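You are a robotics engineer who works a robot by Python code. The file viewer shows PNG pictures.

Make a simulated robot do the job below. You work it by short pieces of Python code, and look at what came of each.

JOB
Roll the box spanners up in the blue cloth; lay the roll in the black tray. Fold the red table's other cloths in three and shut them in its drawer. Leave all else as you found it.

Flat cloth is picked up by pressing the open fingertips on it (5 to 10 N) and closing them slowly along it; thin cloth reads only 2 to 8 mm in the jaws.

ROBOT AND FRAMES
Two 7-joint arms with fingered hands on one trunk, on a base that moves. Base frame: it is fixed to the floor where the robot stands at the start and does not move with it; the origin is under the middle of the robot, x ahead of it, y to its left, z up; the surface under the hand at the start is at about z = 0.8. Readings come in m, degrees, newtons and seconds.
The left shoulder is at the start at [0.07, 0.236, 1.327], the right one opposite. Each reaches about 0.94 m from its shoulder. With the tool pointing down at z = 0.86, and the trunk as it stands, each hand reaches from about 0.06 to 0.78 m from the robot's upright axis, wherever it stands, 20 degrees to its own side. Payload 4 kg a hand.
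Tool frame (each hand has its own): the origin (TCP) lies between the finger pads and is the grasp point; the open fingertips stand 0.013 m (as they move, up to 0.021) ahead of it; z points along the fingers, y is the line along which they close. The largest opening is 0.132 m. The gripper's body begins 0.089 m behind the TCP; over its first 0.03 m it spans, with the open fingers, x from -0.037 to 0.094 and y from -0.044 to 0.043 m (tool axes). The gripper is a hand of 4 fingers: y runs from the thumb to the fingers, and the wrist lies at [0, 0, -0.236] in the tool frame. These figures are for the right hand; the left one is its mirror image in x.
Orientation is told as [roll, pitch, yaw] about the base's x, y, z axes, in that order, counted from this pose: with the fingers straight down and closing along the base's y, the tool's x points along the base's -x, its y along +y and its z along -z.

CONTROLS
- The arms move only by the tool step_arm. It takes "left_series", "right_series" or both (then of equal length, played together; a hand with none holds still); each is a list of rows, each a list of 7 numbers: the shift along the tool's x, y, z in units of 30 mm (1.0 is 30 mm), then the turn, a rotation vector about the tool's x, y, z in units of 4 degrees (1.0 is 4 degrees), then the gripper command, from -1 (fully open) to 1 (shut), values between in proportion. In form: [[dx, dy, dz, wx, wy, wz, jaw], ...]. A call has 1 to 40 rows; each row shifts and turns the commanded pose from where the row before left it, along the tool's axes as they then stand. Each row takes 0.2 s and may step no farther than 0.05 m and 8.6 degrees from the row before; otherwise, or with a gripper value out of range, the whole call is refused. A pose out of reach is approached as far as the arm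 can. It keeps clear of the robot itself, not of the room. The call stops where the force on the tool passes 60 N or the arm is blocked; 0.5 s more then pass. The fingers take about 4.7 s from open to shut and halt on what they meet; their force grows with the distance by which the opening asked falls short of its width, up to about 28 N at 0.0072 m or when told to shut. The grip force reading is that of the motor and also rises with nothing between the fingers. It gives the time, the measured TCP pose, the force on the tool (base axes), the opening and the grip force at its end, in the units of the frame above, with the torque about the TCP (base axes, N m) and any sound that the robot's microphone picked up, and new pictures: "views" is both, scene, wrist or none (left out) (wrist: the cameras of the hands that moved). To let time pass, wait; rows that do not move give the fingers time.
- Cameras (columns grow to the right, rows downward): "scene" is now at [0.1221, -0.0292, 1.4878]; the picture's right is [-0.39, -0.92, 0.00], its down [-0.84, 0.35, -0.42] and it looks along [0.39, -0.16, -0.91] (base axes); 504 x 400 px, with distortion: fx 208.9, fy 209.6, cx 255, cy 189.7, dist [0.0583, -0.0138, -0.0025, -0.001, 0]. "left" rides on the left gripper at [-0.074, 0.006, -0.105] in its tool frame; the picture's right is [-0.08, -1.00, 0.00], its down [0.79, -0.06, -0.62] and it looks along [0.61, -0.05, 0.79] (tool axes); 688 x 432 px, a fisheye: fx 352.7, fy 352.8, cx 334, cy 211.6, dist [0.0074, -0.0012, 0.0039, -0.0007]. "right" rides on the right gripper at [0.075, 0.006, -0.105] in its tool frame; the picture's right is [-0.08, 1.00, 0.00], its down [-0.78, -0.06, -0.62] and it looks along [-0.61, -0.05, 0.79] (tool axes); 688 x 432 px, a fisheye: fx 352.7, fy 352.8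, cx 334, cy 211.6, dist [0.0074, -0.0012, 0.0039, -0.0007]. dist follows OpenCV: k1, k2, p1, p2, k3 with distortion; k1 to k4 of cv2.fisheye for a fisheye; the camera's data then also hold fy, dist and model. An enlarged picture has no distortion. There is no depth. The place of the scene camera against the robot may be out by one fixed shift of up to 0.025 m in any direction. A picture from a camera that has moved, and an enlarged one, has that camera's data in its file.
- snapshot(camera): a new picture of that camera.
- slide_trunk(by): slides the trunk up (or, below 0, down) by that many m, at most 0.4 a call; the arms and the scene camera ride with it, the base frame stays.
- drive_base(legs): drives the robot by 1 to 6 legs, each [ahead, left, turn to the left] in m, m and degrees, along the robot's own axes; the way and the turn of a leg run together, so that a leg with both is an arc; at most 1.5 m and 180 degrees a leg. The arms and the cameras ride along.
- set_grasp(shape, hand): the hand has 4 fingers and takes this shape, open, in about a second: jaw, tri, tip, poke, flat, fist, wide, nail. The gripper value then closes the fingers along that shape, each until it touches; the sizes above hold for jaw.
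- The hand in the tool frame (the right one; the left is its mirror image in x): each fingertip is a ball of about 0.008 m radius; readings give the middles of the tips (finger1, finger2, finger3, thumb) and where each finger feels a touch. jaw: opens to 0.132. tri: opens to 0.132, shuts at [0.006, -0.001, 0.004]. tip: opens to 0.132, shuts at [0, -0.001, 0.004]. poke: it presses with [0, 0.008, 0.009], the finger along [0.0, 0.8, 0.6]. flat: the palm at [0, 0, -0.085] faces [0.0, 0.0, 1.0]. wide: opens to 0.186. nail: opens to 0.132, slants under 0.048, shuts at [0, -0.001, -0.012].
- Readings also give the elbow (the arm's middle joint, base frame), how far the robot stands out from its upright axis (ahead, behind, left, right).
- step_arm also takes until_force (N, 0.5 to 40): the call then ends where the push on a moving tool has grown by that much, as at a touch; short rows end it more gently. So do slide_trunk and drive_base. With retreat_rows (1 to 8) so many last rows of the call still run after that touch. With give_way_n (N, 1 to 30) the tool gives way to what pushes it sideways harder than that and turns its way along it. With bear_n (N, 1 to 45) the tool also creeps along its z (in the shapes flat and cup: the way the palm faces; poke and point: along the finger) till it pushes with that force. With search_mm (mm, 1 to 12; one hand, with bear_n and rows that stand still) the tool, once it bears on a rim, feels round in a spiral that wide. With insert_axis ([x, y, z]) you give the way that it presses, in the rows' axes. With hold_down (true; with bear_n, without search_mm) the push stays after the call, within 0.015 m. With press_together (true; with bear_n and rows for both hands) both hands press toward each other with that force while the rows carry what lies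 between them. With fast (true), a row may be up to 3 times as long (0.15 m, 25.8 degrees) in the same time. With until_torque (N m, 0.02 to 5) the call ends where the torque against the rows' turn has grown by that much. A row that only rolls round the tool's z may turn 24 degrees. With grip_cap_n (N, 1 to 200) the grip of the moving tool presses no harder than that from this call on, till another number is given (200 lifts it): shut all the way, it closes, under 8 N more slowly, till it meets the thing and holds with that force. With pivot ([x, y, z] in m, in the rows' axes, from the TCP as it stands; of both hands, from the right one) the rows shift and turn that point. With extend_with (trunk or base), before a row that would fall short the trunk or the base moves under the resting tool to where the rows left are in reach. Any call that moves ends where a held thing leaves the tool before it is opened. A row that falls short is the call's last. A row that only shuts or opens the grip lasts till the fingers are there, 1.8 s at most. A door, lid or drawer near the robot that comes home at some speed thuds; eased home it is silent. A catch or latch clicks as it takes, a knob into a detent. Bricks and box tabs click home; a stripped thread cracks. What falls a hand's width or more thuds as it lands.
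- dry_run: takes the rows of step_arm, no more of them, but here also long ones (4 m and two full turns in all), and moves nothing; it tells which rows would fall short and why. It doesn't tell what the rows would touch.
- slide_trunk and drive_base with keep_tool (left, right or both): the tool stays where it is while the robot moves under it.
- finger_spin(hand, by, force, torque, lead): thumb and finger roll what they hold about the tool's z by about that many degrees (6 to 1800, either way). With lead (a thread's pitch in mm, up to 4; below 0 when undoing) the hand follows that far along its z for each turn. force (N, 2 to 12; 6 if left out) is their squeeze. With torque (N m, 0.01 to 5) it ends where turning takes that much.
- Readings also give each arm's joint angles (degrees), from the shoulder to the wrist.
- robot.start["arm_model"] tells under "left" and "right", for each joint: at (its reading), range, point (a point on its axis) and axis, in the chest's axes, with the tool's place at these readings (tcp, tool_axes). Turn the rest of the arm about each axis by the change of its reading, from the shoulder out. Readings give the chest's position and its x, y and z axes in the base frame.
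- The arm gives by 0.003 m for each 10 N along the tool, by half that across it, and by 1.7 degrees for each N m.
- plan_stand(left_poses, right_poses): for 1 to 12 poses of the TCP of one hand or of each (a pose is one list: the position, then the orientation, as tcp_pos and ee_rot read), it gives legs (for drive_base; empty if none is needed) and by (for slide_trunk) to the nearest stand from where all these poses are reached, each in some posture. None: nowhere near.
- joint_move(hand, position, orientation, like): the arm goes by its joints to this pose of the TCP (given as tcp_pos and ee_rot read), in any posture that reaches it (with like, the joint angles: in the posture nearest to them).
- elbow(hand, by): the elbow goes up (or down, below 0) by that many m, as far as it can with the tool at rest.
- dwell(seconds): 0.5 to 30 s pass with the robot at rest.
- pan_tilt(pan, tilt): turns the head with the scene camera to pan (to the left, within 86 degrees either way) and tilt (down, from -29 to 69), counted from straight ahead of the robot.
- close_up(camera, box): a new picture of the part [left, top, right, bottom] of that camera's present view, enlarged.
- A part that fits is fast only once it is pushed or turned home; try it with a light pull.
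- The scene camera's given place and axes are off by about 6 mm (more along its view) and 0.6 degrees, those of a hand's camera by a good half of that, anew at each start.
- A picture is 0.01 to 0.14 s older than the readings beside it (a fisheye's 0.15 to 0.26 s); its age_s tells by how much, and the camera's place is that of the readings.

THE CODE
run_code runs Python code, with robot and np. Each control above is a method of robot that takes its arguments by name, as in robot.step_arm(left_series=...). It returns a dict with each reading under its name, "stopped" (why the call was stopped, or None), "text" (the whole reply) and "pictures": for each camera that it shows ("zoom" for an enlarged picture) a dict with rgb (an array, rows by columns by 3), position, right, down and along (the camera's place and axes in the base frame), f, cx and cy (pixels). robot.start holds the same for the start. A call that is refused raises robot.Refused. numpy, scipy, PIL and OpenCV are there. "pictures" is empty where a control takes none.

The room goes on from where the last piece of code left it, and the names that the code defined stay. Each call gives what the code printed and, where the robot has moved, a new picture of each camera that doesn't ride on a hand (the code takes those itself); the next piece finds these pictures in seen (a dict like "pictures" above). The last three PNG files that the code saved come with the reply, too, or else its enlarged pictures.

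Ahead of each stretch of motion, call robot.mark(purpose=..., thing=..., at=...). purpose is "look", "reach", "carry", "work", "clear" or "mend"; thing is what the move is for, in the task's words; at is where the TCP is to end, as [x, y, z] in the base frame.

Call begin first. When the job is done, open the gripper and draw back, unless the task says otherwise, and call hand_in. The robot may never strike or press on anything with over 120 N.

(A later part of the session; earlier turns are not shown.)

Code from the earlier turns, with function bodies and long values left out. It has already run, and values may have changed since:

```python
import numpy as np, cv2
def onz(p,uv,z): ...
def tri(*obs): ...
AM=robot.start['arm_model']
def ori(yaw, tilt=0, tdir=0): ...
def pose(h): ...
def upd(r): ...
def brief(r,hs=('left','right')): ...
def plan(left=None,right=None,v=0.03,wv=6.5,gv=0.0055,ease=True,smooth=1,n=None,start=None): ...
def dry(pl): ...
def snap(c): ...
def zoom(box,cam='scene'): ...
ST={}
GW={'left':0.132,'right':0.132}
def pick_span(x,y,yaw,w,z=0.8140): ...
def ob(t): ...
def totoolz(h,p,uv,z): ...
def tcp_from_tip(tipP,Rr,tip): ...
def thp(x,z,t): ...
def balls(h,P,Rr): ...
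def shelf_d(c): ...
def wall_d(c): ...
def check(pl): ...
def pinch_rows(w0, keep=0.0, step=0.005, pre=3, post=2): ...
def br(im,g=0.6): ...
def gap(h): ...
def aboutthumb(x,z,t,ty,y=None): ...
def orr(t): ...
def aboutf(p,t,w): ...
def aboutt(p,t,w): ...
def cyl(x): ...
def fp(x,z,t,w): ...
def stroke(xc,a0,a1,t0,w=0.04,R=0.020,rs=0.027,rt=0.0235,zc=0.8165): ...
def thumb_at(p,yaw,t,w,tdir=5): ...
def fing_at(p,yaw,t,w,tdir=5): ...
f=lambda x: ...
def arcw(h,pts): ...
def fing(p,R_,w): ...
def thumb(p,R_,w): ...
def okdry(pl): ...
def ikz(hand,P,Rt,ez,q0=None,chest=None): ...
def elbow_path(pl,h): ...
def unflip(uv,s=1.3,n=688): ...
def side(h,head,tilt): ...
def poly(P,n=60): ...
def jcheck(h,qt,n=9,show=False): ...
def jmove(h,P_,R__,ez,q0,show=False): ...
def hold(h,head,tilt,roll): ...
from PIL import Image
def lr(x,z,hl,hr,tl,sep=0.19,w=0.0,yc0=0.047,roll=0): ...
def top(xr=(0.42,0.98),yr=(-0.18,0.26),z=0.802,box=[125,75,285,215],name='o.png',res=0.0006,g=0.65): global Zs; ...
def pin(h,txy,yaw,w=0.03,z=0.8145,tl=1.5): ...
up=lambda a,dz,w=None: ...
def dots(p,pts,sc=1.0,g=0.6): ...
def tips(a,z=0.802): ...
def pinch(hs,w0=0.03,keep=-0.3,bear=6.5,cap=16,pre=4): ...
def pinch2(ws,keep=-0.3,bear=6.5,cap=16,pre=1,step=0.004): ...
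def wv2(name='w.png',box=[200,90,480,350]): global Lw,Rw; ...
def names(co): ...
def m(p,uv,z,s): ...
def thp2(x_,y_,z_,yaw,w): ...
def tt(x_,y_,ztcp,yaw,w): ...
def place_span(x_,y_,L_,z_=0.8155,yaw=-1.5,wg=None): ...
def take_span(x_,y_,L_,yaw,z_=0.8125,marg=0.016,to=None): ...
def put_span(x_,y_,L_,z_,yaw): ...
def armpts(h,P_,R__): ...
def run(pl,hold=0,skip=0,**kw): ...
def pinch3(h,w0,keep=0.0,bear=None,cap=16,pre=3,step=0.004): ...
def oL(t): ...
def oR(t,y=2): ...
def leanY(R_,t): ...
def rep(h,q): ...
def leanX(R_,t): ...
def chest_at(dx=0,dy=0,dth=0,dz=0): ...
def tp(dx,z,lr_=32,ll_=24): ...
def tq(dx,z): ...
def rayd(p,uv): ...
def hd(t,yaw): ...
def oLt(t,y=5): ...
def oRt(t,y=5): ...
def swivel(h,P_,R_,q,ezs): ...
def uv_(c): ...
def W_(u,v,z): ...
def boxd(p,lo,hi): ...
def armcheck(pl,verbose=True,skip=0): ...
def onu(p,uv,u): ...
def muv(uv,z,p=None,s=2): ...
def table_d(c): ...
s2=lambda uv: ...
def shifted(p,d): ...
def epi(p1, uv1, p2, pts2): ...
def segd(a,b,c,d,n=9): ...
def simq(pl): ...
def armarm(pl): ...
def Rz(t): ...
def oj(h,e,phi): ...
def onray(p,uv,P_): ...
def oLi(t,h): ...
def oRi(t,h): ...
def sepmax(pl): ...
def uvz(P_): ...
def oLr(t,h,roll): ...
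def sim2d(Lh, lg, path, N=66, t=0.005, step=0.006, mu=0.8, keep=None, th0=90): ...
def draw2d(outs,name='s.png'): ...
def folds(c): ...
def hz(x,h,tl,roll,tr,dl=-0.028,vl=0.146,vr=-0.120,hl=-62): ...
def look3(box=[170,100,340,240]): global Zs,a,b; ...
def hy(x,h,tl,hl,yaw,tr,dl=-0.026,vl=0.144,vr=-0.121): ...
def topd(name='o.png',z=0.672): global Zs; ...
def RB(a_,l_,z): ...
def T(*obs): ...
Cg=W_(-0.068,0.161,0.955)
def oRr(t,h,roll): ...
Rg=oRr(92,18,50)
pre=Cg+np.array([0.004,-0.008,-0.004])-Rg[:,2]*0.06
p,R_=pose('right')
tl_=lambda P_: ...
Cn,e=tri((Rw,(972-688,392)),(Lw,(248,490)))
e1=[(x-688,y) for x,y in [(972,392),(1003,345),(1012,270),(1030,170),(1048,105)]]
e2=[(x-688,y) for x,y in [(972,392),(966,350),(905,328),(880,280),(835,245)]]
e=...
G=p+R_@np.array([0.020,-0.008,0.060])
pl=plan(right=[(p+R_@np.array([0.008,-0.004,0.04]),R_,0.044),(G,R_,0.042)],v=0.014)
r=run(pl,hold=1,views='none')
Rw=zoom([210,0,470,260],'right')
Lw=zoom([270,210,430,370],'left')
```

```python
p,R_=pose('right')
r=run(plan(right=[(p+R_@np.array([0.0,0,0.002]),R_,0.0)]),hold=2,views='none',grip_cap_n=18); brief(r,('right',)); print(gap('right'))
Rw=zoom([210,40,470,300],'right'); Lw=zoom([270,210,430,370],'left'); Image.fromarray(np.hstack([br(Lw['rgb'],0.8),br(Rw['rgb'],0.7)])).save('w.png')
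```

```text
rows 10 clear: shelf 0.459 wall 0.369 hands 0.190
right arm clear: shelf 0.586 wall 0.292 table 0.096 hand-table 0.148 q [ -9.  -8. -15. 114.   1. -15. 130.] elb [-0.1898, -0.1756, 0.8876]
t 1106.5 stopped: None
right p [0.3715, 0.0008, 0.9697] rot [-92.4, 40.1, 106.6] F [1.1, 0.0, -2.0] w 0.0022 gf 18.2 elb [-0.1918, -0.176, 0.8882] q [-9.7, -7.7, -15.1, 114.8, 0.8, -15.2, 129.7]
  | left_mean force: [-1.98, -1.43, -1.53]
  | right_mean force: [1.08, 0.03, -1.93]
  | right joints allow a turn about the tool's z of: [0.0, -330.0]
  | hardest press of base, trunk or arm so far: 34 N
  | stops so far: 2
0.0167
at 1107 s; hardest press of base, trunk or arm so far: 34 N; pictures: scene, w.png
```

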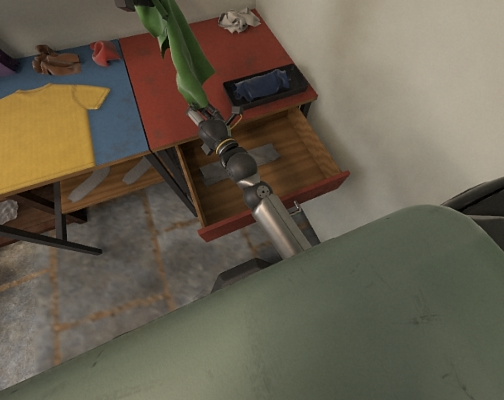

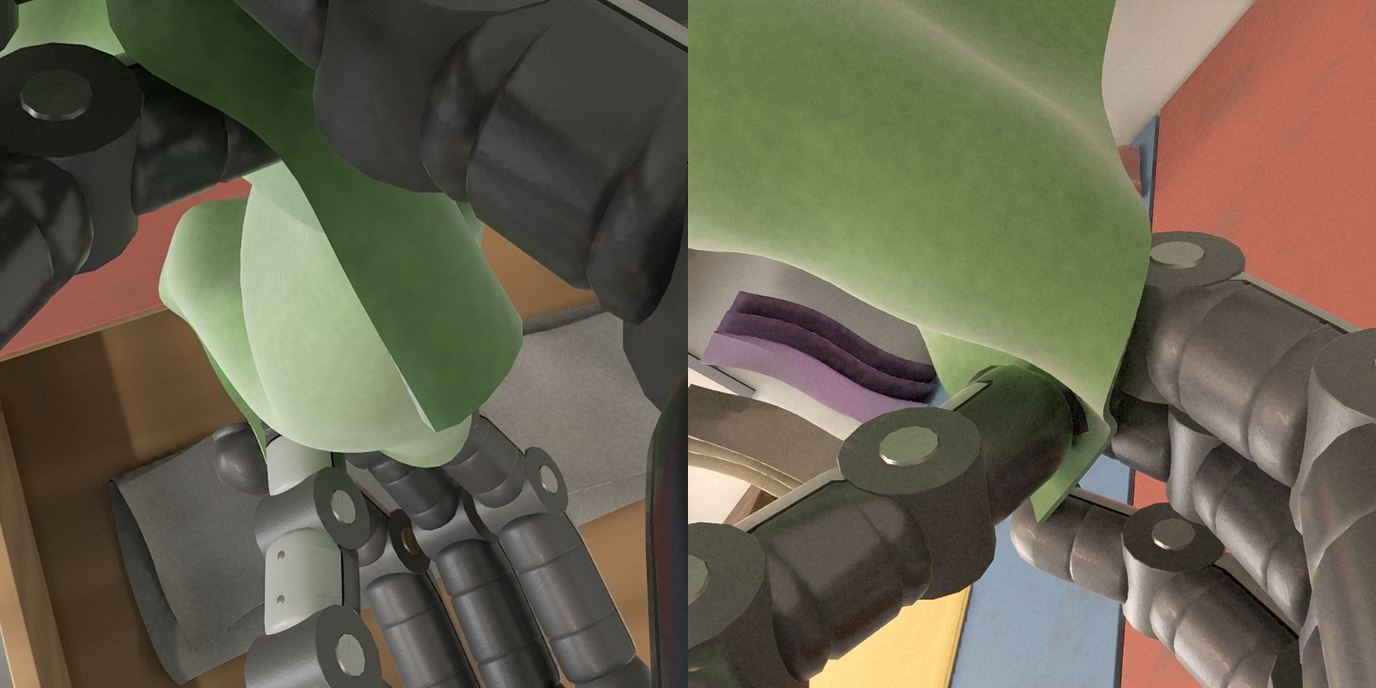

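```python
Rp=[(W_(-0.09,0.07,1.06),oRr(88,28,55),0.0),(W_(-0.06,0.03,1.22),oRr(82,35,60),0.0)]
Lp=[(W_(0.03,0.20,1.16),oLt(55,-15),0.0),(W_(0.05,0.16,1.07),oLt(55,-18),0.0)]
pl=plan(left=Lp,right=Rp,v=0.026); print(sepmax(pl),armarm(pl),okdry(pl),armcheck(pl))
```

```text
right hand would fall short: row 8, 9, 10, 11, 12, 13, 14 (row 8: the arm would meet the robot's body; short by 0.019 m and 1.0 degrees; another posture of the arm reaches the last pose; with extend_with the robot looks for a place from which the rows are in reach)
left fingertips at the last pose, as now bent (base frame): [[0.494, 0.022, 1.088], [0.49, 0.039, 1.067], [0.469, 0.031, 1.051], [0.48
left arm clear: shelf 0.419 wall 0.463 table 0.341 hand-table 0.259 q [ 101.   21. -100.   92.  -44.  -29. -140.] elb [0.1162, 0.3659, 1.2901]
right arm clear: shelf 0.576 wall 0.177 table 0.096 hand-table 0.149 q [ 26. -22.  23. 131. -61. -61. 171.] elb [-0.001, -0.0929, 0.9508]
0.23623058650394946 (0.115, {'left': (array([ 101.,   21., -100.,   92.,  -44.,  -29., -140.]), np.float64(0.0)), 'right': (array([ 26., -22.,  23., 131., -61., -61., 171.]), np.float64(0.0249))}) False 0.09563106170379715
at 1107 s; hardest press of base, trunk or arm so far: 34 N; pictures: scene
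```

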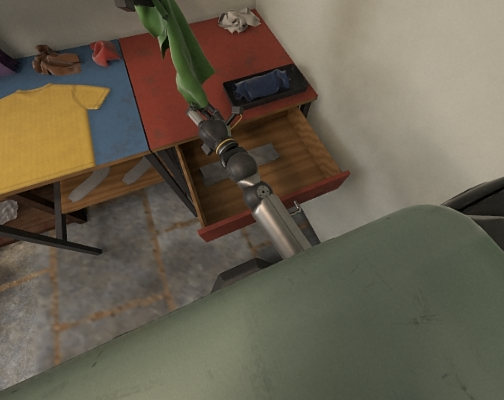

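```python
for (u,v,z,t,h_,ro) in [(-0.05,0.02,1.21,85,22,40),(-0.05,0.0,1.21,88,15,45),(-0.04,0.0,1.21,90,10,55),(-0.04,0.02,1.21,85,30,30)]:
    Rp=[(W_(-0.08,0.06,1.06),oRr(90,16,48),0.0),(W_(u,v,z),oRr(t,h_,ro),0.0)]
    Lp=[(W_(0.03,0.19,1.16),oLt(55,-15),0.0),(W_(0.075,0.12,1.07),oLt(55,-25),0.0)]
    pl=plan(left=Lp,right=Rp,v=0.026); print((u,v,z,t,h_,ro),round(sepmax(pl),3),armarm(pl),dry(pl)[:110])
```

```text
(-0.05, 0.02, 1.21, 85, 22, 40) 0.236 (0.098, {'left': (array([ 100.,   16., -101.,   82.,  -38.,  -21., -150.]), np.float64(0.0)), 'right': (array([ 35., -22.,  33., 131., -83., -65., 171.]), np.float64(0.0039))}) right hand would fall short: row 12, 13 (row 12: the arm would meet the robot's body; short by 0.016 m and 1.0
(-0.05, 0.0, 1.21, 88, 15, 45) 0.236 (0.107, {'left': (array([ 100.,   16., -101.,   82.,  -38.,  -21., -150.]), np.float64(0.0)), 'right': (array([ 23.,  -4.,  15., 134., -50., -62., 171.]), np.float64(0.0001))}) every row is in reach
left fingertips at the last pose, as now bent (base frame): [[0.522, -0.017, 1.088], [0.
(-0.04, 0.0, 1.21, 90, 10, 55) 0.236 (0.101, {'left': (array([ 100.,   16., -101.,   82.,  -38.,  -21., -150.]), np.float64(0.0)), 'right': (array([ 18.,  -2.,   1., 133.,  -9., -61., 151.]), np.float64(0.0))}) every row is in reach
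left fingertips at the last pose, as now bent (base frame): [[0.522, -0.017, 1.088], [0.
(-0.04, 0.02, 1.21, 85, 30, 30) 0.236 (0.098, {'left': (array([ 100.,   16., -101.,   82.,  -38.,  -21., -150.]), np.float64(0.0)), 'right': (array([ 34.,  -7.,  28., 125., -83., -50., 171.]), np.float64(0.006))}) right hand would fall short: row 12, 13 (row 12: joint 5, 7 at its end (1 is at the shoulder); short by 0.016
at 1107 s; hardest press of base, trunk or arm so far: 34 N; pictures: scene
```

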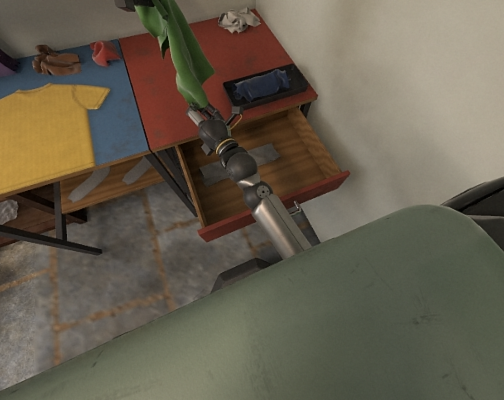

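```python
Rp=[(W_(-0.08,0.07,1.06),oRr(90,14,52),0.0),(W_(-0.04,0.015,1.23),oRr(90,8,62),0.0)]
Lp=[(W_(0.03,0.19,1.17),oLt(55,-15),0.0),(W_(0.085,0.10,1.08),oLt(55,-25),0.0)]
pl=plan(left=Lp,right=Rp,v=0.026); print(round(sepmax(pl),3),armarm(pl))
robot.mark(purpose='work',thing='green cloth',at=Rp[-1][0].tolist())
r=run(pl,hold=0,views='none'); brief(r); print(gap('left'),gap('right'))
look3([150,0,310,140])
```

```text
0.236 (0.08, {'left': (array([ 100.,   12., -100.,   77.,  -39.,  -19., -150.]), np.float64(0.0)), 'right': (array([ 21., -11.,  -7., 133.,  18., -64., 128.]), np.float64(0.0))})
rows 14 clear: shelf 0.282 wall 0.250 hands 0.080
left arm clear: shelf 0.377 wall 0.463 table 0.345 hand-table 0.269 q [ 100.   12. -100.   77.  -38.  -19. -149.] elb [0.1318, 0.3155, 1.2882]
right arm clear: shelf 0.578 wall 0.237 table 0.096 hand-table 0.149 q [ 21. -10.  -7. 133.  18. -64. 129.] elb [-0.0132, -0.1476, 0.9245]
t 1110.7 stopped: None
left p [0.5217, -0.0292, 1.0798] rot [-0.3, -55.0, -24.7] F [-1.8, -1.4, -1.4] w 0.0007 gf 17.9 elb [0.1308, 0.3181, 1.288] q [100.3, 12.5, -99.3, 77.7, -39.1, -20.0, -149.4]
right p [0.4047, -0.1253, 1.2294] rot [-90.2, 28.0, 97.7] F [1.3, -0.3, -2.0] w 0.0 gf 18.1 elb [-0.0128, -0.1569, 0.9229] q [21.2, -8.5, -9.1, 134.0, 21.2, -63.6, 128.2]
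  | left joints allow a turn about the tool's z of: [60.0, -300.0]
  | right joints allow a turn about the tool's z of: [0.0, -360.0]
  | hardest press of base, trunk or arm so far: 34 N
  | stops so far: 2
0.0171 0.0154
at 1111 s; hardest press of base, trunk or arm so far: 34 N; pictures: scene, w.png, z.png
```

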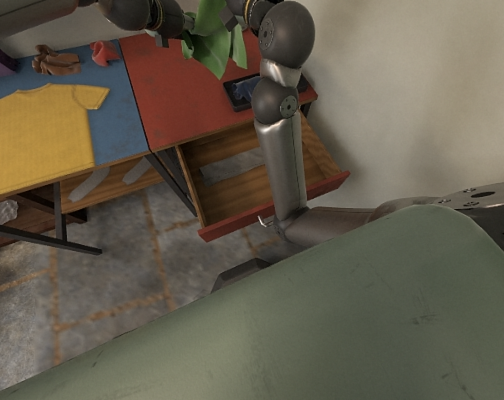

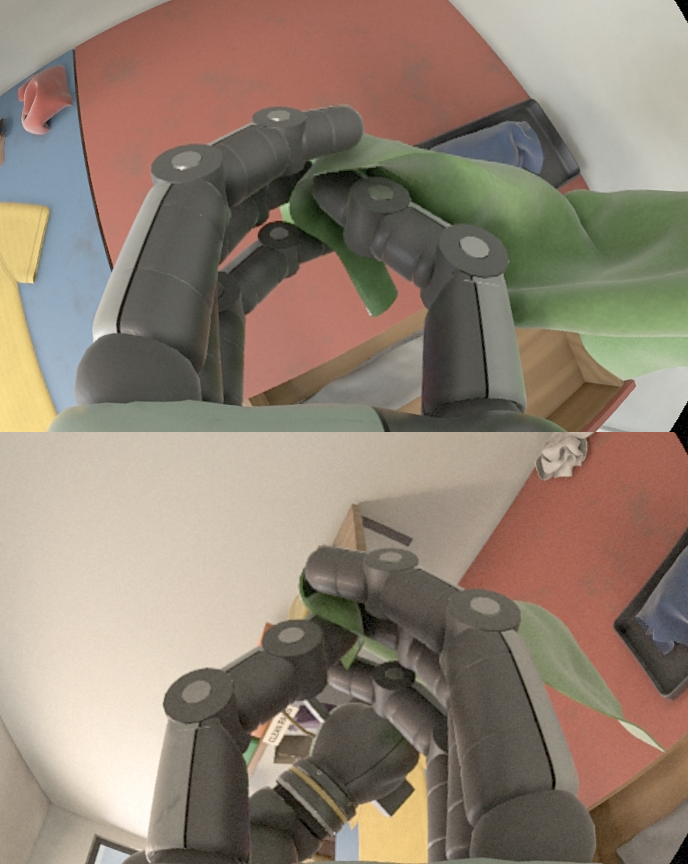

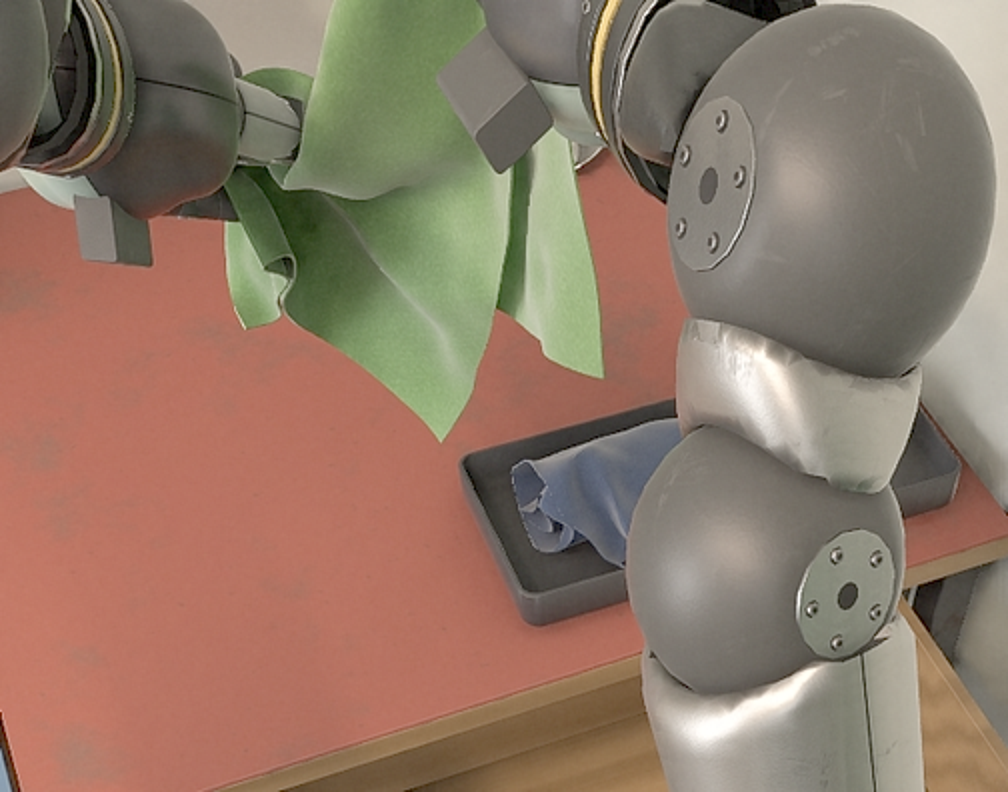

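```python
import inspect
print(brief(ST) if False else '')
print(GW)
print(pose('left'),pose('right'))
```

```text
<lambda> (uv)
{'left': 0.0, 'right': 0.0}
(array([ 0.5217, -0.0292,  1.0798]), array([[-0.5211,  0.4218,  0.742 ],
       [ 0.2397,  0.9067, -0.347 ],
       [-0.8192, -0.003 , -0.5736]])) (array([ 0.4047, -0.1253,  1.2294]), array([[ 0.1183,  0.0664,  0.9908],
       [-0.875 , -0.4648,  0.1356],
       [ 0.4695, -0.8829,  0.0031]]))
at 1111 s; hardest press of base, trunk or arm so far: 34 N; pictures: none, as the robot has not moved
```

```python
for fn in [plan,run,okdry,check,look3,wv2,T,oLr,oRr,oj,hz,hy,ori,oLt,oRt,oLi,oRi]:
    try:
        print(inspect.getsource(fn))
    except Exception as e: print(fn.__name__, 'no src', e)
look3()
```

```text
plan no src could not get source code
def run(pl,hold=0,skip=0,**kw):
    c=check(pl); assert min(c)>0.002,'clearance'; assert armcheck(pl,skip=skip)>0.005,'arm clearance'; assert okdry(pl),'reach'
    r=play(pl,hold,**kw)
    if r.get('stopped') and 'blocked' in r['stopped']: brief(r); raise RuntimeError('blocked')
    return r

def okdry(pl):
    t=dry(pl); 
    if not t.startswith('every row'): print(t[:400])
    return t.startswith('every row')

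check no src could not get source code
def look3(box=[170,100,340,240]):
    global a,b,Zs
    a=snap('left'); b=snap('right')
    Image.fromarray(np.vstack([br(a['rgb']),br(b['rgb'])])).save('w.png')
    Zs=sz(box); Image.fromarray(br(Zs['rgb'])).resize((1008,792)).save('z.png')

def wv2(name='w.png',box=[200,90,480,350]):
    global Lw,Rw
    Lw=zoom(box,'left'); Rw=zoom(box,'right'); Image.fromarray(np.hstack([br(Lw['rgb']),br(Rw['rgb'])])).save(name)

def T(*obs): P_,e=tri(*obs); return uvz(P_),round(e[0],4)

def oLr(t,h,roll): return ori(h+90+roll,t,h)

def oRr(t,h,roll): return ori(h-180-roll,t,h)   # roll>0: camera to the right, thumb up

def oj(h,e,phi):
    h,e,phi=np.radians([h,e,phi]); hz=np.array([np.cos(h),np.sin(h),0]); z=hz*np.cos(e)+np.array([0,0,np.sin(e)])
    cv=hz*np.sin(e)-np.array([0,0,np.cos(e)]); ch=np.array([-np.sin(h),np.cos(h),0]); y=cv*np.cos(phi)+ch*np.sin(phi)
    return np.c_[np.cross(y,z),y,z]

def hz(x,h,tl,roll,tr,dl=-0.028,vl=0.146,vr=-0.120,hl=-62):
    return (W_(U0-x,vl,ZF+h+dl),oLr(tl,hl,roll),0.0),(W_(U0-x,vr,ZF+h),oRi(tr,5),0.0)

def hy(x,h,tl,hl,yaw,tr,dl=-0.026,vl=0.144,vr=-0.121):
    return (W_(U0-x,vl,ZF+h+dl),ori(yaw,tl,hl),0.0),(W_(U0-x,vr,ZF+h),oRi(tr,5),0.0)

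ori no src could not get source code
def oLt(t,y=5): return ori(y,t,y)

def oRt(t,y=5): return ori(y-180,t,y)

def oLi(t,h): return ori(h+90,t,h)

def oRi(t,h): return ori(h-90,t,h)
at 1112 s; hardest press of base, trunk or arm so far: 34 N; pictures: w.png, z.png
```

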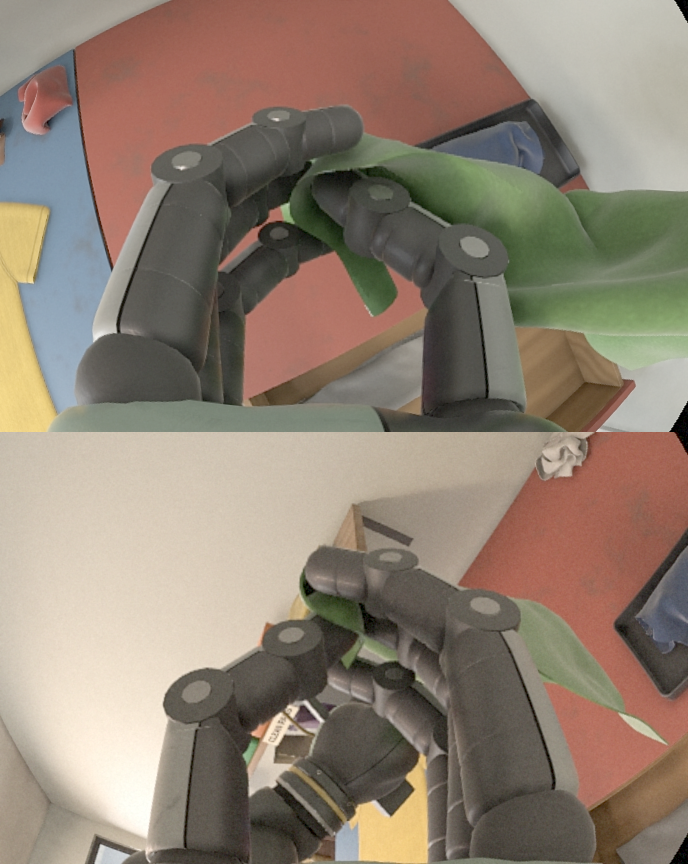

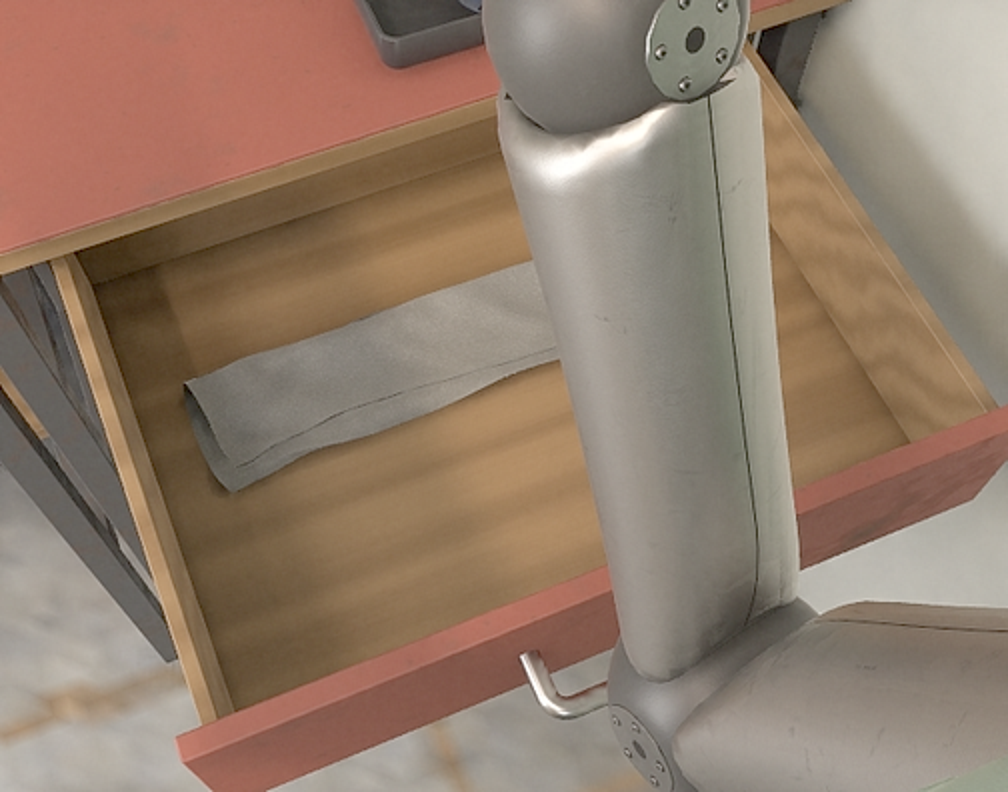

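```python
s=snap('scene'); Image.fromarray(br(s['rgb'])).resize((1008,800),Image.LANCZOS).save('s.png')
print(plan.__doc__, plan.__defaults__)
print(ST.keys() if isinstance(ST,dict) else type(ST))
```

```text
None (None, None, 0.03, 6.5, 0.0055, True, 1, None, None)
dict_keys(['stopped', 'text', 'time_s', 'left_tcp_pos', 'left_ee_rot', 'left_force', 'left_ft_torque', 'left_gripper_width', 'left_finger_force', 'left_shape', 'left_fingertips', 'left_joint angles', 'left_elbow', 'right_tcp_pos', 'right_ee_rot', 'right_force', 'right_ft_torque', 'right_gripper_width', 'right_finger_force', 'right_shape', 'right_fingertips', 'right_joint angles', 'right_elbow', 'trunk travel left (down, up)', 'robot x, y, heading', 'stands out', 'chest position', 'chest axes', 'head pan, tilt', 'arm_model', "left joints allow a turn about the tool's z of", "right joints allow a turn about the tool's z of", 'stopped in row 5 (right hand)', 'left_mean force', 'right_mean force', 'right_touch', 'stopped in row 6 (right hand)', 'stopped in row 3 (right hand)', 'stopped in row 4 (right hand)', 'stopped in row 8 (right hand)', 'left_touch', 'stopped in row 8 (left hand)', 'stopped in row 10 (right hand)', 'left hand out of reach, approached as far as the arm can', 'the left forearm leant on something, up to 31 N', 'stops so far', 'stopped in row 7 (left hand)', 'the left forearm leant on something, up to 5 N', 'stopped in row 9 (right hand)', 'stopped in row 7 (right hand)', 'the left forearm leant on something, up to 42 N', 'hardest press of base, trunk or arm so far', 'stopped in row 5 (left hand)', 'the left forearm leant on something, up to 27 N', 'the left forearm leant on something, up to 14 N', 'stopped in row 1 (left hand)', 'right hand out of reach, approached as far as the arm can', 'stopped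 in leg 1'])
at 1112 s; hardest press of base, trunk or arm so far: 34 N; pictures: s.png
```

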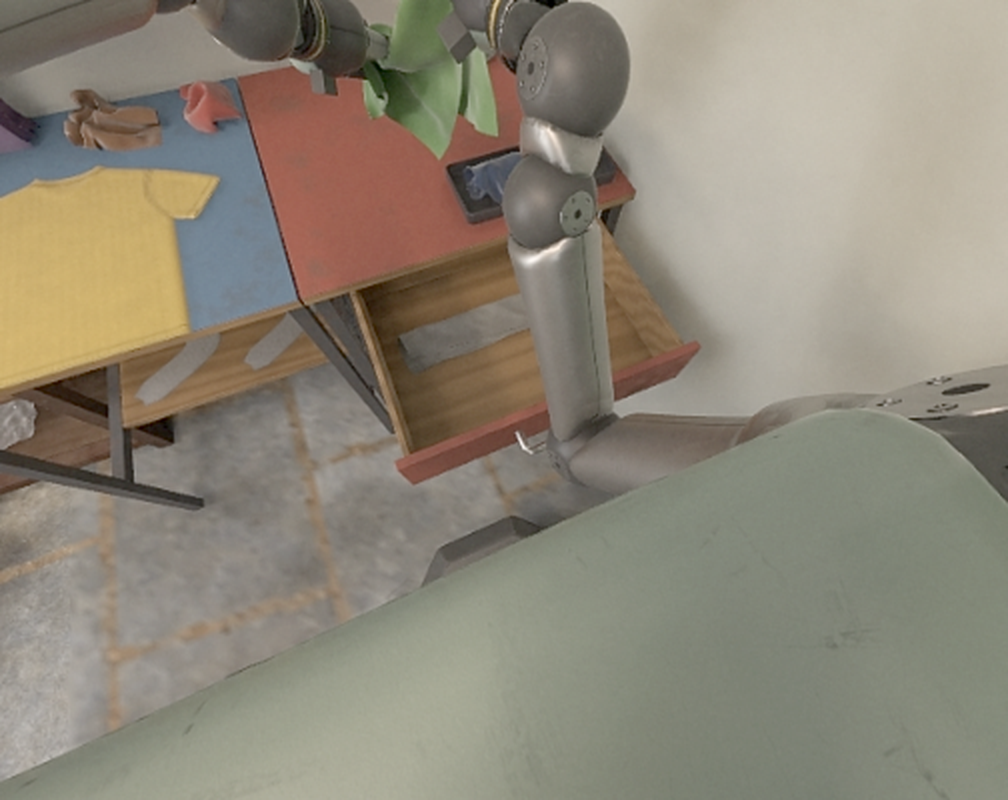

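```python
print(ST['head pan, tilt'],ST['robot x, y, heading'])
PL,RL=pose('left'); PR,RR=pose('right')
print(uvz(PL),uvz(PR))
pl=plan(left=[(PL+np.array([-0.005,0.005,0]),RL,0.035),(PL+np.array([-0.04,0.08,0.0]),RL,0.04),(PL+np.array([-0.10,0.13,0.02]),oLt(65,-35),0.05)])
print(type(pl), pl.keys() if isinstance(pl,dict) else len(pl))
print(check(pl),armcheck(pl),armarm(pl),okdry(pl))
for k in pl: 
    try: print(k,np.array(pl[k]).shape)
    except Exception as e: print(k,e)
```

```text
[-22.8, 64.8] [-0.2547, -0.0009, 5.3]
[0.085 0.1   1.08 ] [-0.041  0.015  1.229]
<class 'dict'> dict_keys(['left'])
rows 14 clear: shelf 0.282 wall 0.411 hands 0.099
left arm clear: shelf 0.377 wall 0.466 table 0.345 hand-table 0.268 q [  99.   47. -101.  111.  -22.  -19. -166.] elb [0.0299, 0.4984, 1.2647]
(np.float64(0.28199786309633346), np.float64(0.41119149781348197), np.float64(0.09891542848936083)) 0.3450147572695941 (0.094, {'left': (array([  99.,   47., -101.,  111.,  -22.,  -19., -166.]), np.float64(0.0)), 'right': (array([ 21.,  -8.,  -9., 134.,  21., -64., 128.]), 0)}) True
left setting an array element with a sequence. The requested array has an inhomogeneous shape after 2 dimensions. The detected shape was (3, 15) + inhomogeneous part.
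at 1112 s; hardest press of base, trunk or arm so far: 34 N; pictures: scene
```

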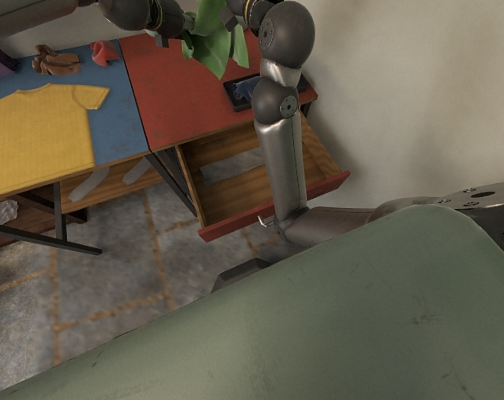

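```python
pl=plan(left=[(PL+np.array([-0.004,0.006,0]),RL,0.035),(PL+np.array([-0.05,0.07,0.01]),RL,0.04),(np.array([0.37,0.09,1.04]),oLt(62,-45),0.05)])
print(check(pl),armcheck(pl),armarm(pl)[0],okdry(pl))
robot.mark(purpose='clear',thing='green cloth',at=[0.37,0.09,1.04])
r=run(pl,hold=2); brief(r)
r=robot.dwell(seconds=2.0); upd(r)
look3([130,0,340,165])
```

```text
rows 16 clear: shelf 0.282 wall 0.411 hands 0.099
left arm clear: shelf 0.377 wall 0.466 table 0.315 hand-table 0.232 q [ 106.   48. -120.  115.   -9.  -11. -171.] elb [0.021, 0.5026, 1.2863]
(np.float64(0.28199786309633346), np.float64(0.41119149781348197), np.float64(0.09891542848936083)) 0.31534750531754147 0.094 True
rows 16 clear: shelf 0.282 wall 0.411 hands 0.099
left arm clear: shelf 0.377 wall 0.466 table 0.315 hand-table 0.232 q [ 106.   48. -120.  115.   -9.  -11. -171.] elb [0.021, 0.5026, 1.2863]
t 1117.9 stopped: None
left p [0.3696, 0.0904, 1.0402] rot [0.2, -61.8, -45.2] F [-0.9, -1.5, -1.6] w 0.0493 gf 0.0 elb [0.0159, 0.507, 1.273] q [102.9, 49.2, -114.7, 115.4, -12.2, -11.9, -172.3]
right p [0.4044, -0.1239, 1.2299] rot [-90.2, 28.1, 97.7] F [1.4, -0.2, -2.1] w 0.0 gf 17.8 elb [-0.0119, -0.1571, 0.9219] q [21.3, -8.4, -9.2, 134.0, 21.6, -63.7, 127.9]
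  | left_mean force: [-1.11, -1.74, -1.45]
  | right_mean force: [1.38, -0.23, -2.01]
  | left joints allow a turn about the tool's z of: [0.0, -360.0]
  | hardest press of base, trunk or arm so far: 34 N
  | stops so far: 2
at 1120 s; hardest press of base, trunk or arm so far: 34 N; pictures: scene, w.png, z.png
```

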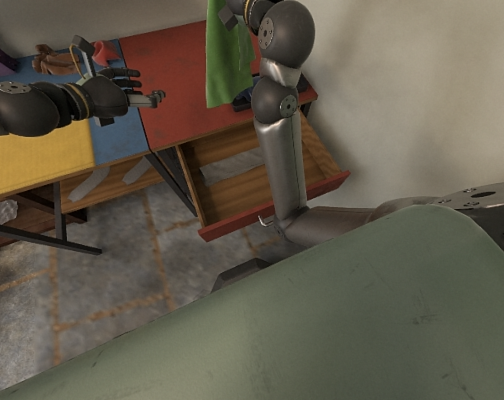

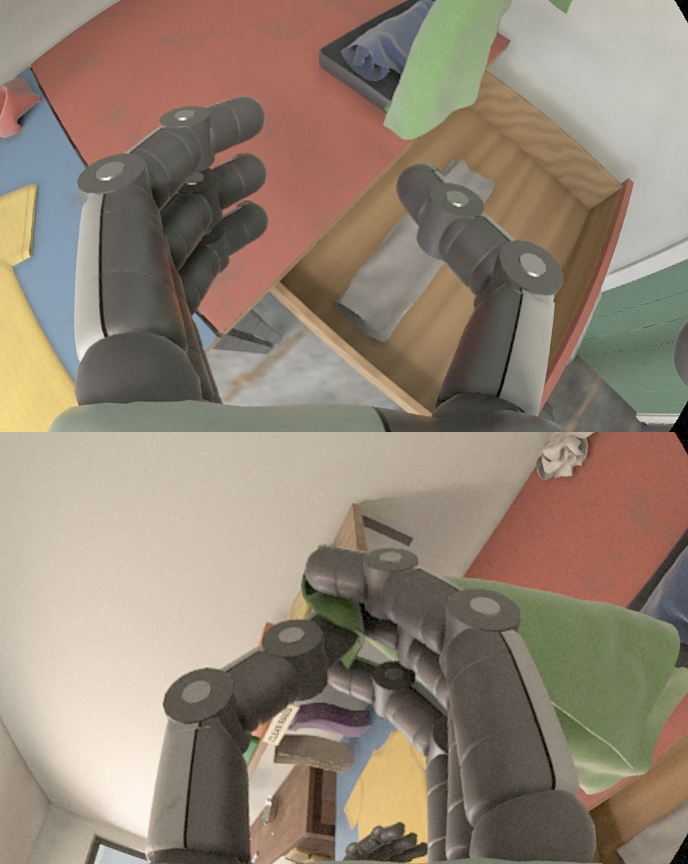

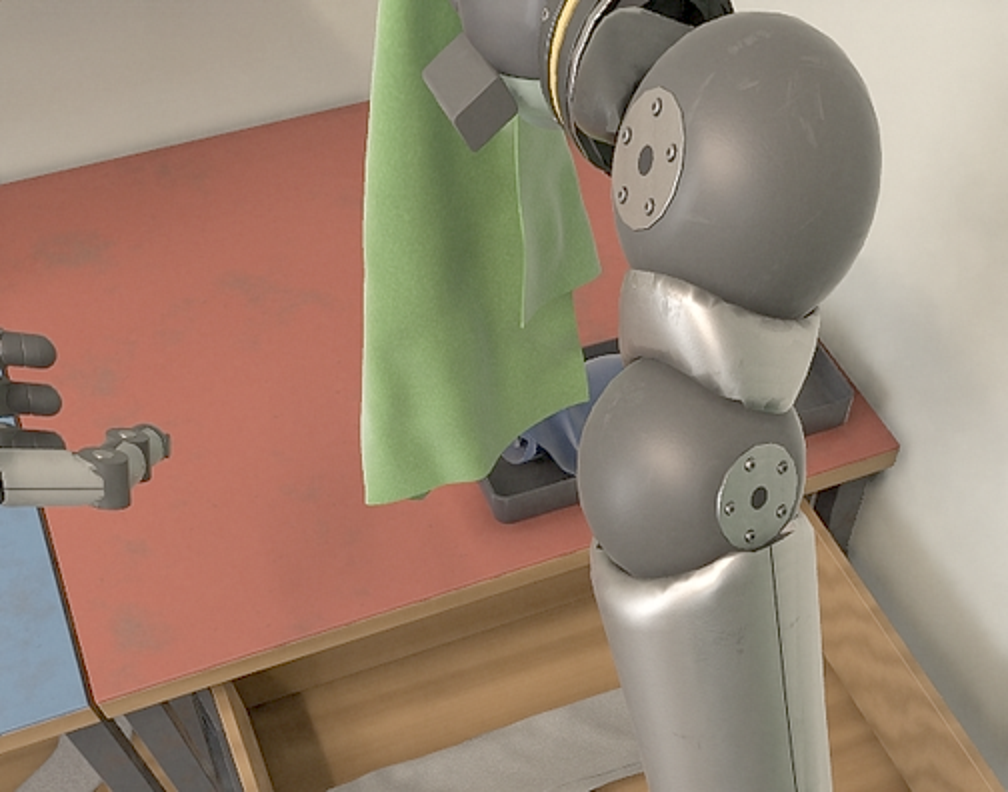

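```python
Rw=zoom([480,120,688,400],'right'); Image.fromarray(br(Rw['rgb'])).save('r.png')
Lw=zoom([350,0,620,170],'left'); Image.fromarray(br(Lw['rgb'])).save('l.png')
Z2=zoom([195,0,275,115],'scene'); Image.fromarray(br(Z2['rgb'])).save('z2.png')
print(Rw['rgb'].shape,Lw['rgb'].shape,Z2['rgb'].shape)
```

```text
(688, 688, 3) (688, 688, 3) (396, 504, 3)
at 1120 s; hardest press of base, trunk or arm so far: 34 N; pictures: r.png, l.png, z2.png
```

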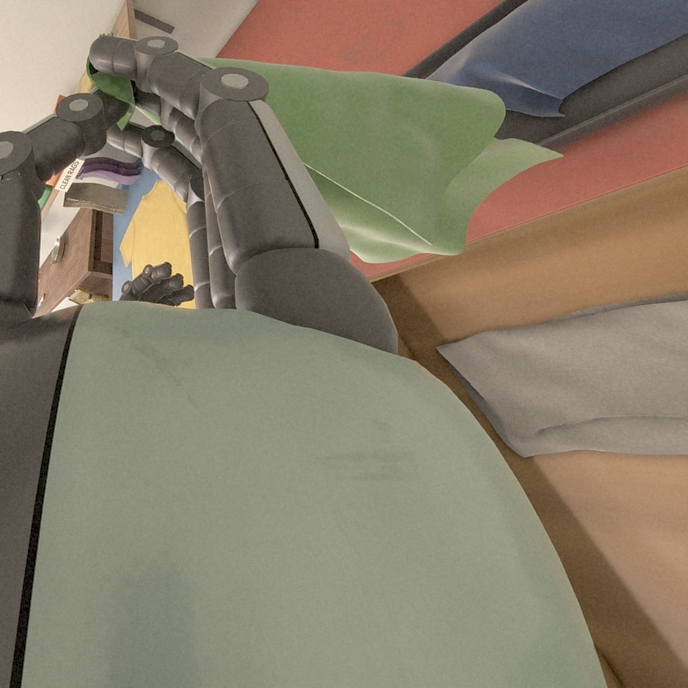

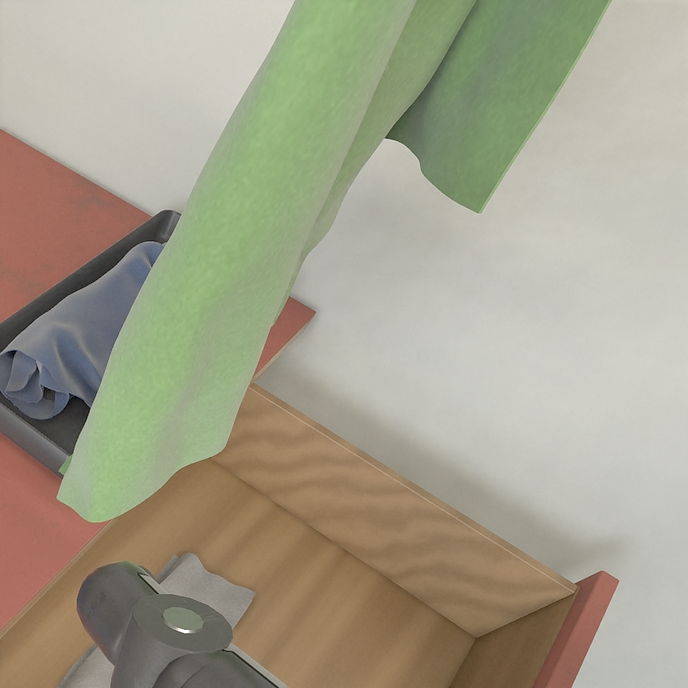

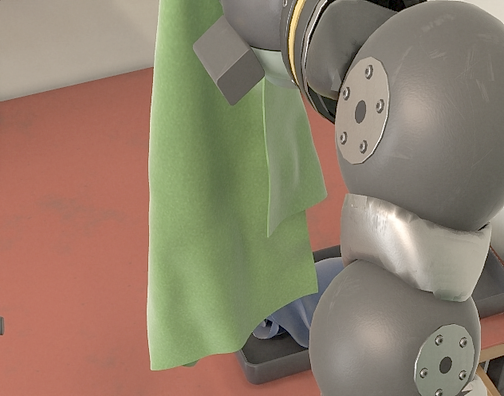

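```python
print(tri((Lw,(480,212)),(Rw,(432,244))))
print(tri((Lw,(480,212)),(Z2,(269,237))))
print(tri((Rw,(432,244)),(Z2,(269,237))))
C,_=tri((Lw,(480,212)),(Rw,(432,244)))
print('edge up', tri((Lw,(608,3)),(Z2,(265,100))))
for uvz_ in [(265,80),(266,120),(267,160),(268,200)]:
    print(uvz_, epi(Z2,uvz_,Lw,[(480+ (608-480)*t,212-209*t) for t in np.linspace(0,1,21)]))
```

```text
(array([ 0.3673, -0.1366,  1.0511]), [0.0018680924610732276, 0.0018680924610732848])
(array([ 0.3594, -0.1291,  1.0444]), [0.010098291652389109, 0.010098291652389096])
(array([ 0.3758, -0.1292,  1.0222]), [0.0027265816117031053, 0.0027265816117030927])
edge up (array([ 0.376 , -0.1349,  1.1032]), [0.0062455470977695465, 0.006245547097769531])
(265, 80) ([0.3782, -0.1361, 1.1075], 0.0112, array([608.,   3.]))
(266, 120) ([0.3737, -0.1343, 1.0988], 0.0012, array([608.,   3.]))
(267, 160) ([0.3695, -0.1323, 1.0784], 0.0, array([545., 105.]))
(268, 200) ([0.365, -0.1301, 1.0548], 0.0, array([484., 206.]))
at 1120 s; hardest press of base, trunk or arm so far: 34 N; pictures: none, as the robot has not moved
```

```python
for p in [(440,186),(420,170),(410,146),(386,138)]:
    print(p, epi(Lw,p,Rw,[np.array(a_)*(1-t)+np.array(b_)*t for a_,b_ in [((432,244),(443,200)),((443,200),(470,165)),((470,165),(495,137)),((495,137),(503,105))] for t in np.linspace(0,1,10)]))
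print([ (j['range']) for j in AM['left']['joints']] if 'joints' in AM['left'] else AM['left'].keys())
```

```text
(440, 186) ([0.3832, -0.1472, 1.0473], 0.0, array([440., 211.]))
(420, 170) ([0.3949, -0.1603, 1.0435], 0.0, array([456., 182.]))
(410, 146) ([0.4078, -0.1809, 1.0402], 0.0, array([489., 144.]))
(386, 138) ([0.4208, -0.1923, 1.0348], 0.0, array([500., 116.]))
dict_keys(['at', 'range', 'point', 'axis', 'slides', 'tcp', 'tool_axes'])
at 1120 s; hardest press of base, trunk or arm so far: 34 N; pictures: none, as the robot has not moved
```

```python
print(AM['left']['range'])
G=np.array([0.380,-0.146,1.066])
for h in (-40,-55):
  for e in (-25,-10,5,20):
    for phi in (90,70,50):
        Rg=oj(h,e,phi)
        pl=plan(left=[(G-0.08*Rg[:,2],Rg,0.04),(G,Rg,0.04)])
        aa=armarm(pl)
        print(h,e,phi,aa[0],aa[1]['left'],dry(pl)[:60])
```

```text
[[-66.0, 170.0], [-23.0, 147.0], [-147.0, 147.0], [2.0, 144.0], [-84.0, 84.0], [-115.0, 115.0], [-172.0, 172.0]]
-40 -25 90 0.001 (array([ 103.,   11., -109.,  102.,  -20.,  -34., -148.]), np.float64(0.0)) every row is in reach
left fingertips at the last pose, as n
-40 -25 70 0.015 (array([ 101.,   12., -107.,  101.,  -21.,  -34., -130.]), np.float64(0.0)) every row is in reach
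left fingertips at the last pose, as n
-40 -25 50 0.035 (array([  98.,   12., -104.,  101.,  -23.,  -35., -113.]), np.float64(0.0)) every row is in reach
left fingertips at the last pose, as n
-40 -10 90 0.024 (array([ 101.,   10., -123.,  103.,   15.,  -44., -165.]), np.float64(0.0)) every row is in reach
left fingertips at the last pose, as n
-40 -10 70 0.044 (array([  88.,   16., -108.,  103.,   10.,  -42., -160.]), np.float64(0.0)) every row is in reach
left fingertips at the last pose, as n
-40 -10 50 0.053 (array([  85.,   17., -105.,  103.,    9.,  -41., -143.]), np.float64(0.0)) every row is in reach
left fingertips at the last pose, as n
-40 5 90 0.051 (array([ 104.,   -4., -146.,   96.,   53.,  -52., -171.]), np.float64(0.0139)) left hand would fall short: row 5, 6, 7, 8 (row 5: joint 3, 
-40 5 70 0.069 (array([  98.,    0., -141.,   96.,   54.,  -48., -160.]), np.float64(0.0043)) left hand would fall short: row 8 (row 8: joint 3, 7 at its 
-40 5 50 0.084 (array([  79.,   13., -115.,   97.,   43.,  -35., -161.]), np.float64(0.0)) every row is in reach
left fingertips at the last pose, as n
-40 20 90 0.082 (array([  97.,   -5., -146.,   87.,   61.,  -48., -171.]), np.float64(0.0352)) left hand would fall short: row 4, 5, 6, 7, 8, 9 (row 4: joi
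-40 20 70 0.097 (array([  87.,   -6., -146.,   80.,   78.,  -43., -171.]), np.float64(0.0205)) left hand would fall short: row 5, 6, 7, 8, 9 (row 5: joint 
-40 20 50 0.102 (array([  80.,    0., -134.,   82.,   72.,  -34., -159.]), np.float64(0.0002)) every row is in reach
left fingertips at the last pose, as n
-55 -25 90 0.004 (array([ 102.,   16., -111.,   98.,  -10.,  -15., -163.]), np.float64(0.0)) every row is in reach
left fingertips at the last pose, as n
-55 -25 70 0.02 (array([ 100.,   17., -108.,   98.,  -12.,  -15., -145.]), np.float64(0.0)) every row is in reach
left fingertips at the last pose, as n
-55 -25 50 0.044 (array([  97.,   17., -105.,   97.,  -14.,  -15., -127.]), np.float64(0.0)) every row is in reach
left fingertips at the last pose, as n
-55 -10 90 0.035 (array([ 105.,   11., -131.,   98.,   25.,  -22., -166.]), np.float64(0.0)) every row is in reach
left fingertips at the last pose, as n
-55 -10 70 0.048 (array([  89.,   20., -109.,   99.,    9.,  -18., -161.]), np.float64(0.0)) every row is in reach
left fingertips at the last pose, as n
-55 -10 50 0.07 (array([  86.,   21., -106.,   99.,    8.,  -18., -143.]), np.float64(0.0)) every row is in reach
left fingertips at the last pose, as n
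-55 5 90 0.065 (array([ 100.,    2., -146.,   90.,   56.,  -28., -171.]), np.float64(0.0126)) left hand would fall short: row 5, 6, 7 (row 5: joint 3, 7 a
-55 5 70 0.079 (array([  89.,   13., -126.,   92.,   42.,  -18., -164.]), np.float64(0.0)) every row is in reach
left fingertips at the last pose, as n
-55 5 50 0.09 (array([  75.,   20., -105.,   94.,   28.,  -11., -157.]), np.float64(0.0)) every row is in reach
left fingertips at the last pose, as n
-55 20 90 0.094 (array([  87.,   -1., -146.,   72.,   72.,  -21., -171.]), np.float64(0.0236)) left hand would fall short: row 4, 5, 6, 7, 8, 9 (row 4: joi
-55 20 70 0.102 (array([  84.,    3., -138.,   77.,   69.,  -18., -163.]), np.float64(0.0013)) every row is in reach
left fingertips at the last pose, as n
-55 20 50 0.102 (array([  64.,   14., -104.,   83.,   44.,    2., -163.]), np.float64(0.0)) every row is in reach
left fingertips at the last pose, as n
at 1120 s; hardest press of base, trunk or arm so far: 34 N; pictures: scene
```

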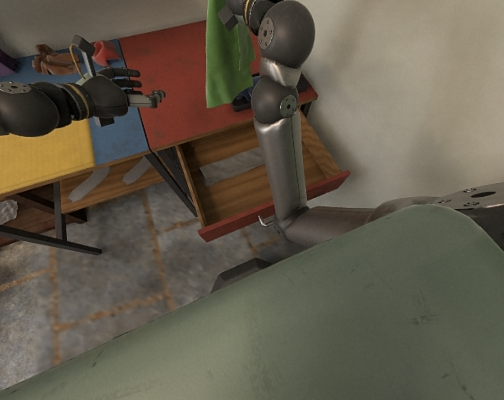

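```python
Rg=oj(-44,-12,78)
pre=G-0.055*Rg[:,2]
pl=plan(left=[(np.array([0.335,-0.02,1.065]),oj(-45,-18,82),0.045),(pre,Rg,0.04)])
print(armarm(pl))
robot.mark(purpose='reach',thing='green cloth',at=G.tolist())
r=run(pl,hold=2); brief(r)
Lw=zoom([180,40,520,380],'left'); Rw=zoom([480,120,688,400],'right')
Image.fromarray(np.hstack([br(Lw['rgb']),br(Rw['rgb'])])).save('w.png')
```

```text
(0.053, {'left': (array([  93.,   24., -110.,  114.,    8.,  -39., -165.]), np.float64(0.0)), 'right': (array([ 21.,  -8.,  -9., 134.,  22., -64., 128.]), 0)})
rows 9 clear: shelf 0.415 wall 0.366 hands 0.053
left arm clear: shelf 0.487 wall 0.450 table 0.305 hand-table 0.233 q [  93.   24. -110.  114.    8.  -39. -165.] elb [0.1125, 0.3895, 1.2334]
t 1122.7 stopped: None
left p [0.3405, -0.1096, 1.0782] rot [-44.9, -72.9, 2.1] F [-1.4, -2.4, -1.4] w 0.0396 gf 0.1 elb [0.1109, 0.3902, 1.2319] q [92.0, 24.7, -109.5, 114.9, 7.3, -39.7, -165.9]
right p [0.4044, -0.1252, 1.2296] rot [-90.2, 28.0, 97.7] F [1.4, -0.1, -2.1] w 0.0 gf 18.1 elb [-0.0119, -0.1571, 0.9219] q [21.3, -8.5, -9.2, 134.0, 21.5, -63.7, 128.0]
  | left_mean force: [-1.28, -2.55, -1.54]
  | right_mean force: [1.24, -0.15, -1.96]
  | left joints allow a turn about the tool's z of: [30.0, -330.0]
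  | hardest press of base, trunk or arm so far: 34 N
  | stops so far: 2
at 1123 s; hardest press of base, trunk or arm so far: 34 N; pictures: scene, w.png
```

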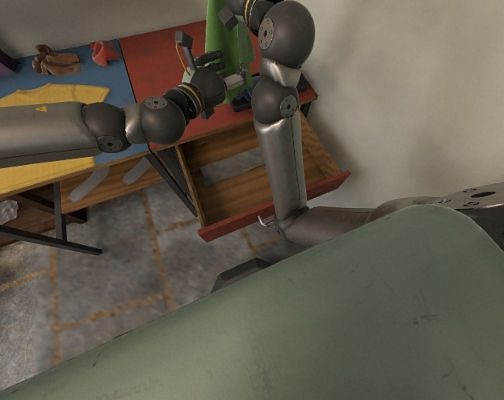

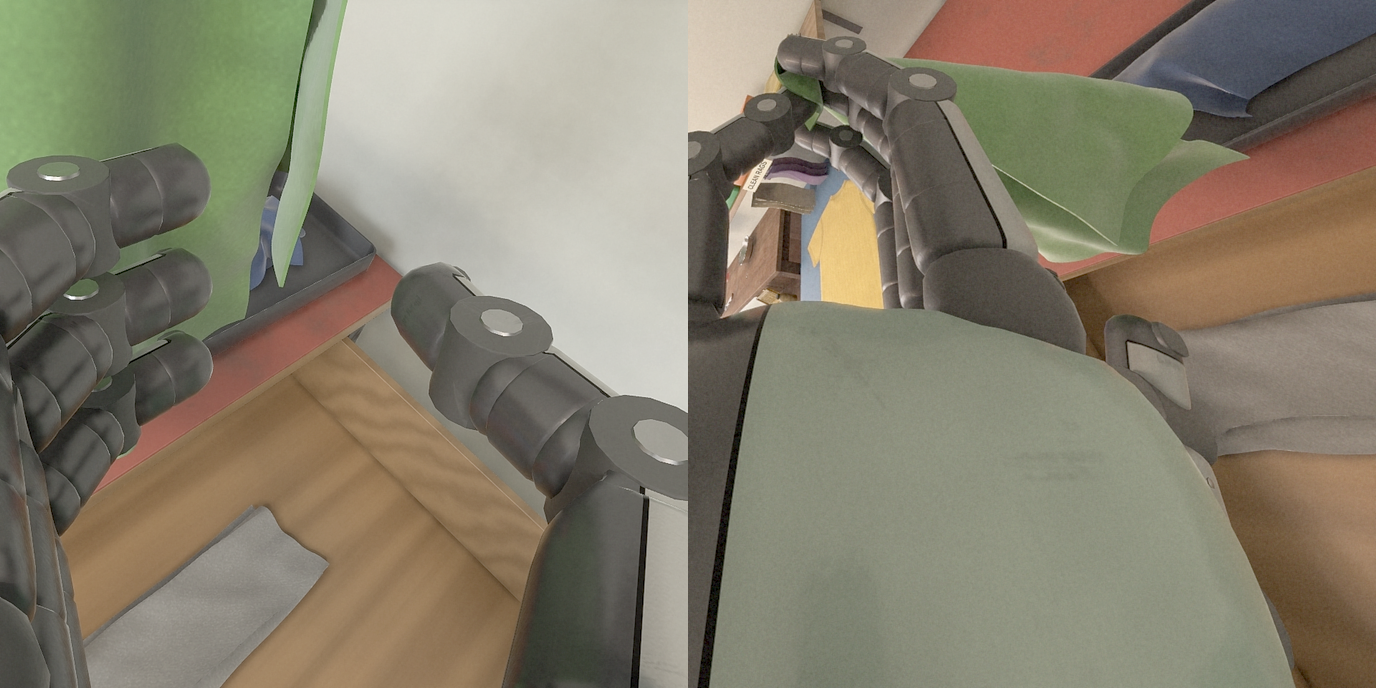

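```python
C,e=tri((Lw,(281,289)),(Rw,(1118-688,245))); print(C,e)
PL,RL=pose('left')
print('corner in tool',(C-PL)@RL)
B1=[0.3832,-0.1472,1.0473]
for p in [(272,250),(290,170),(310,200),(330,100)]:
    print(p, onz(Lw,p,1.047))
```

```text
[ 0.3689 -0.136   1.0498] [0.0003436939871002851, 0.0003436939871003439]
corner in tool [0.0191 0.005  0.0438]
(272, 250) [ 0.385  -0.1465  1.047 ]
(290, 170) [ 0.4165 -0.1803  1.047 ]
(310, 200) [ 0.4    -0.1762  1.047 ]
(330, 100) [ 0.4509 -0.2324  1.047 ]
at 1123 s; hardest press of base, trunk or arm so far: 34 N; pictures: none, as the robot has not moved
```

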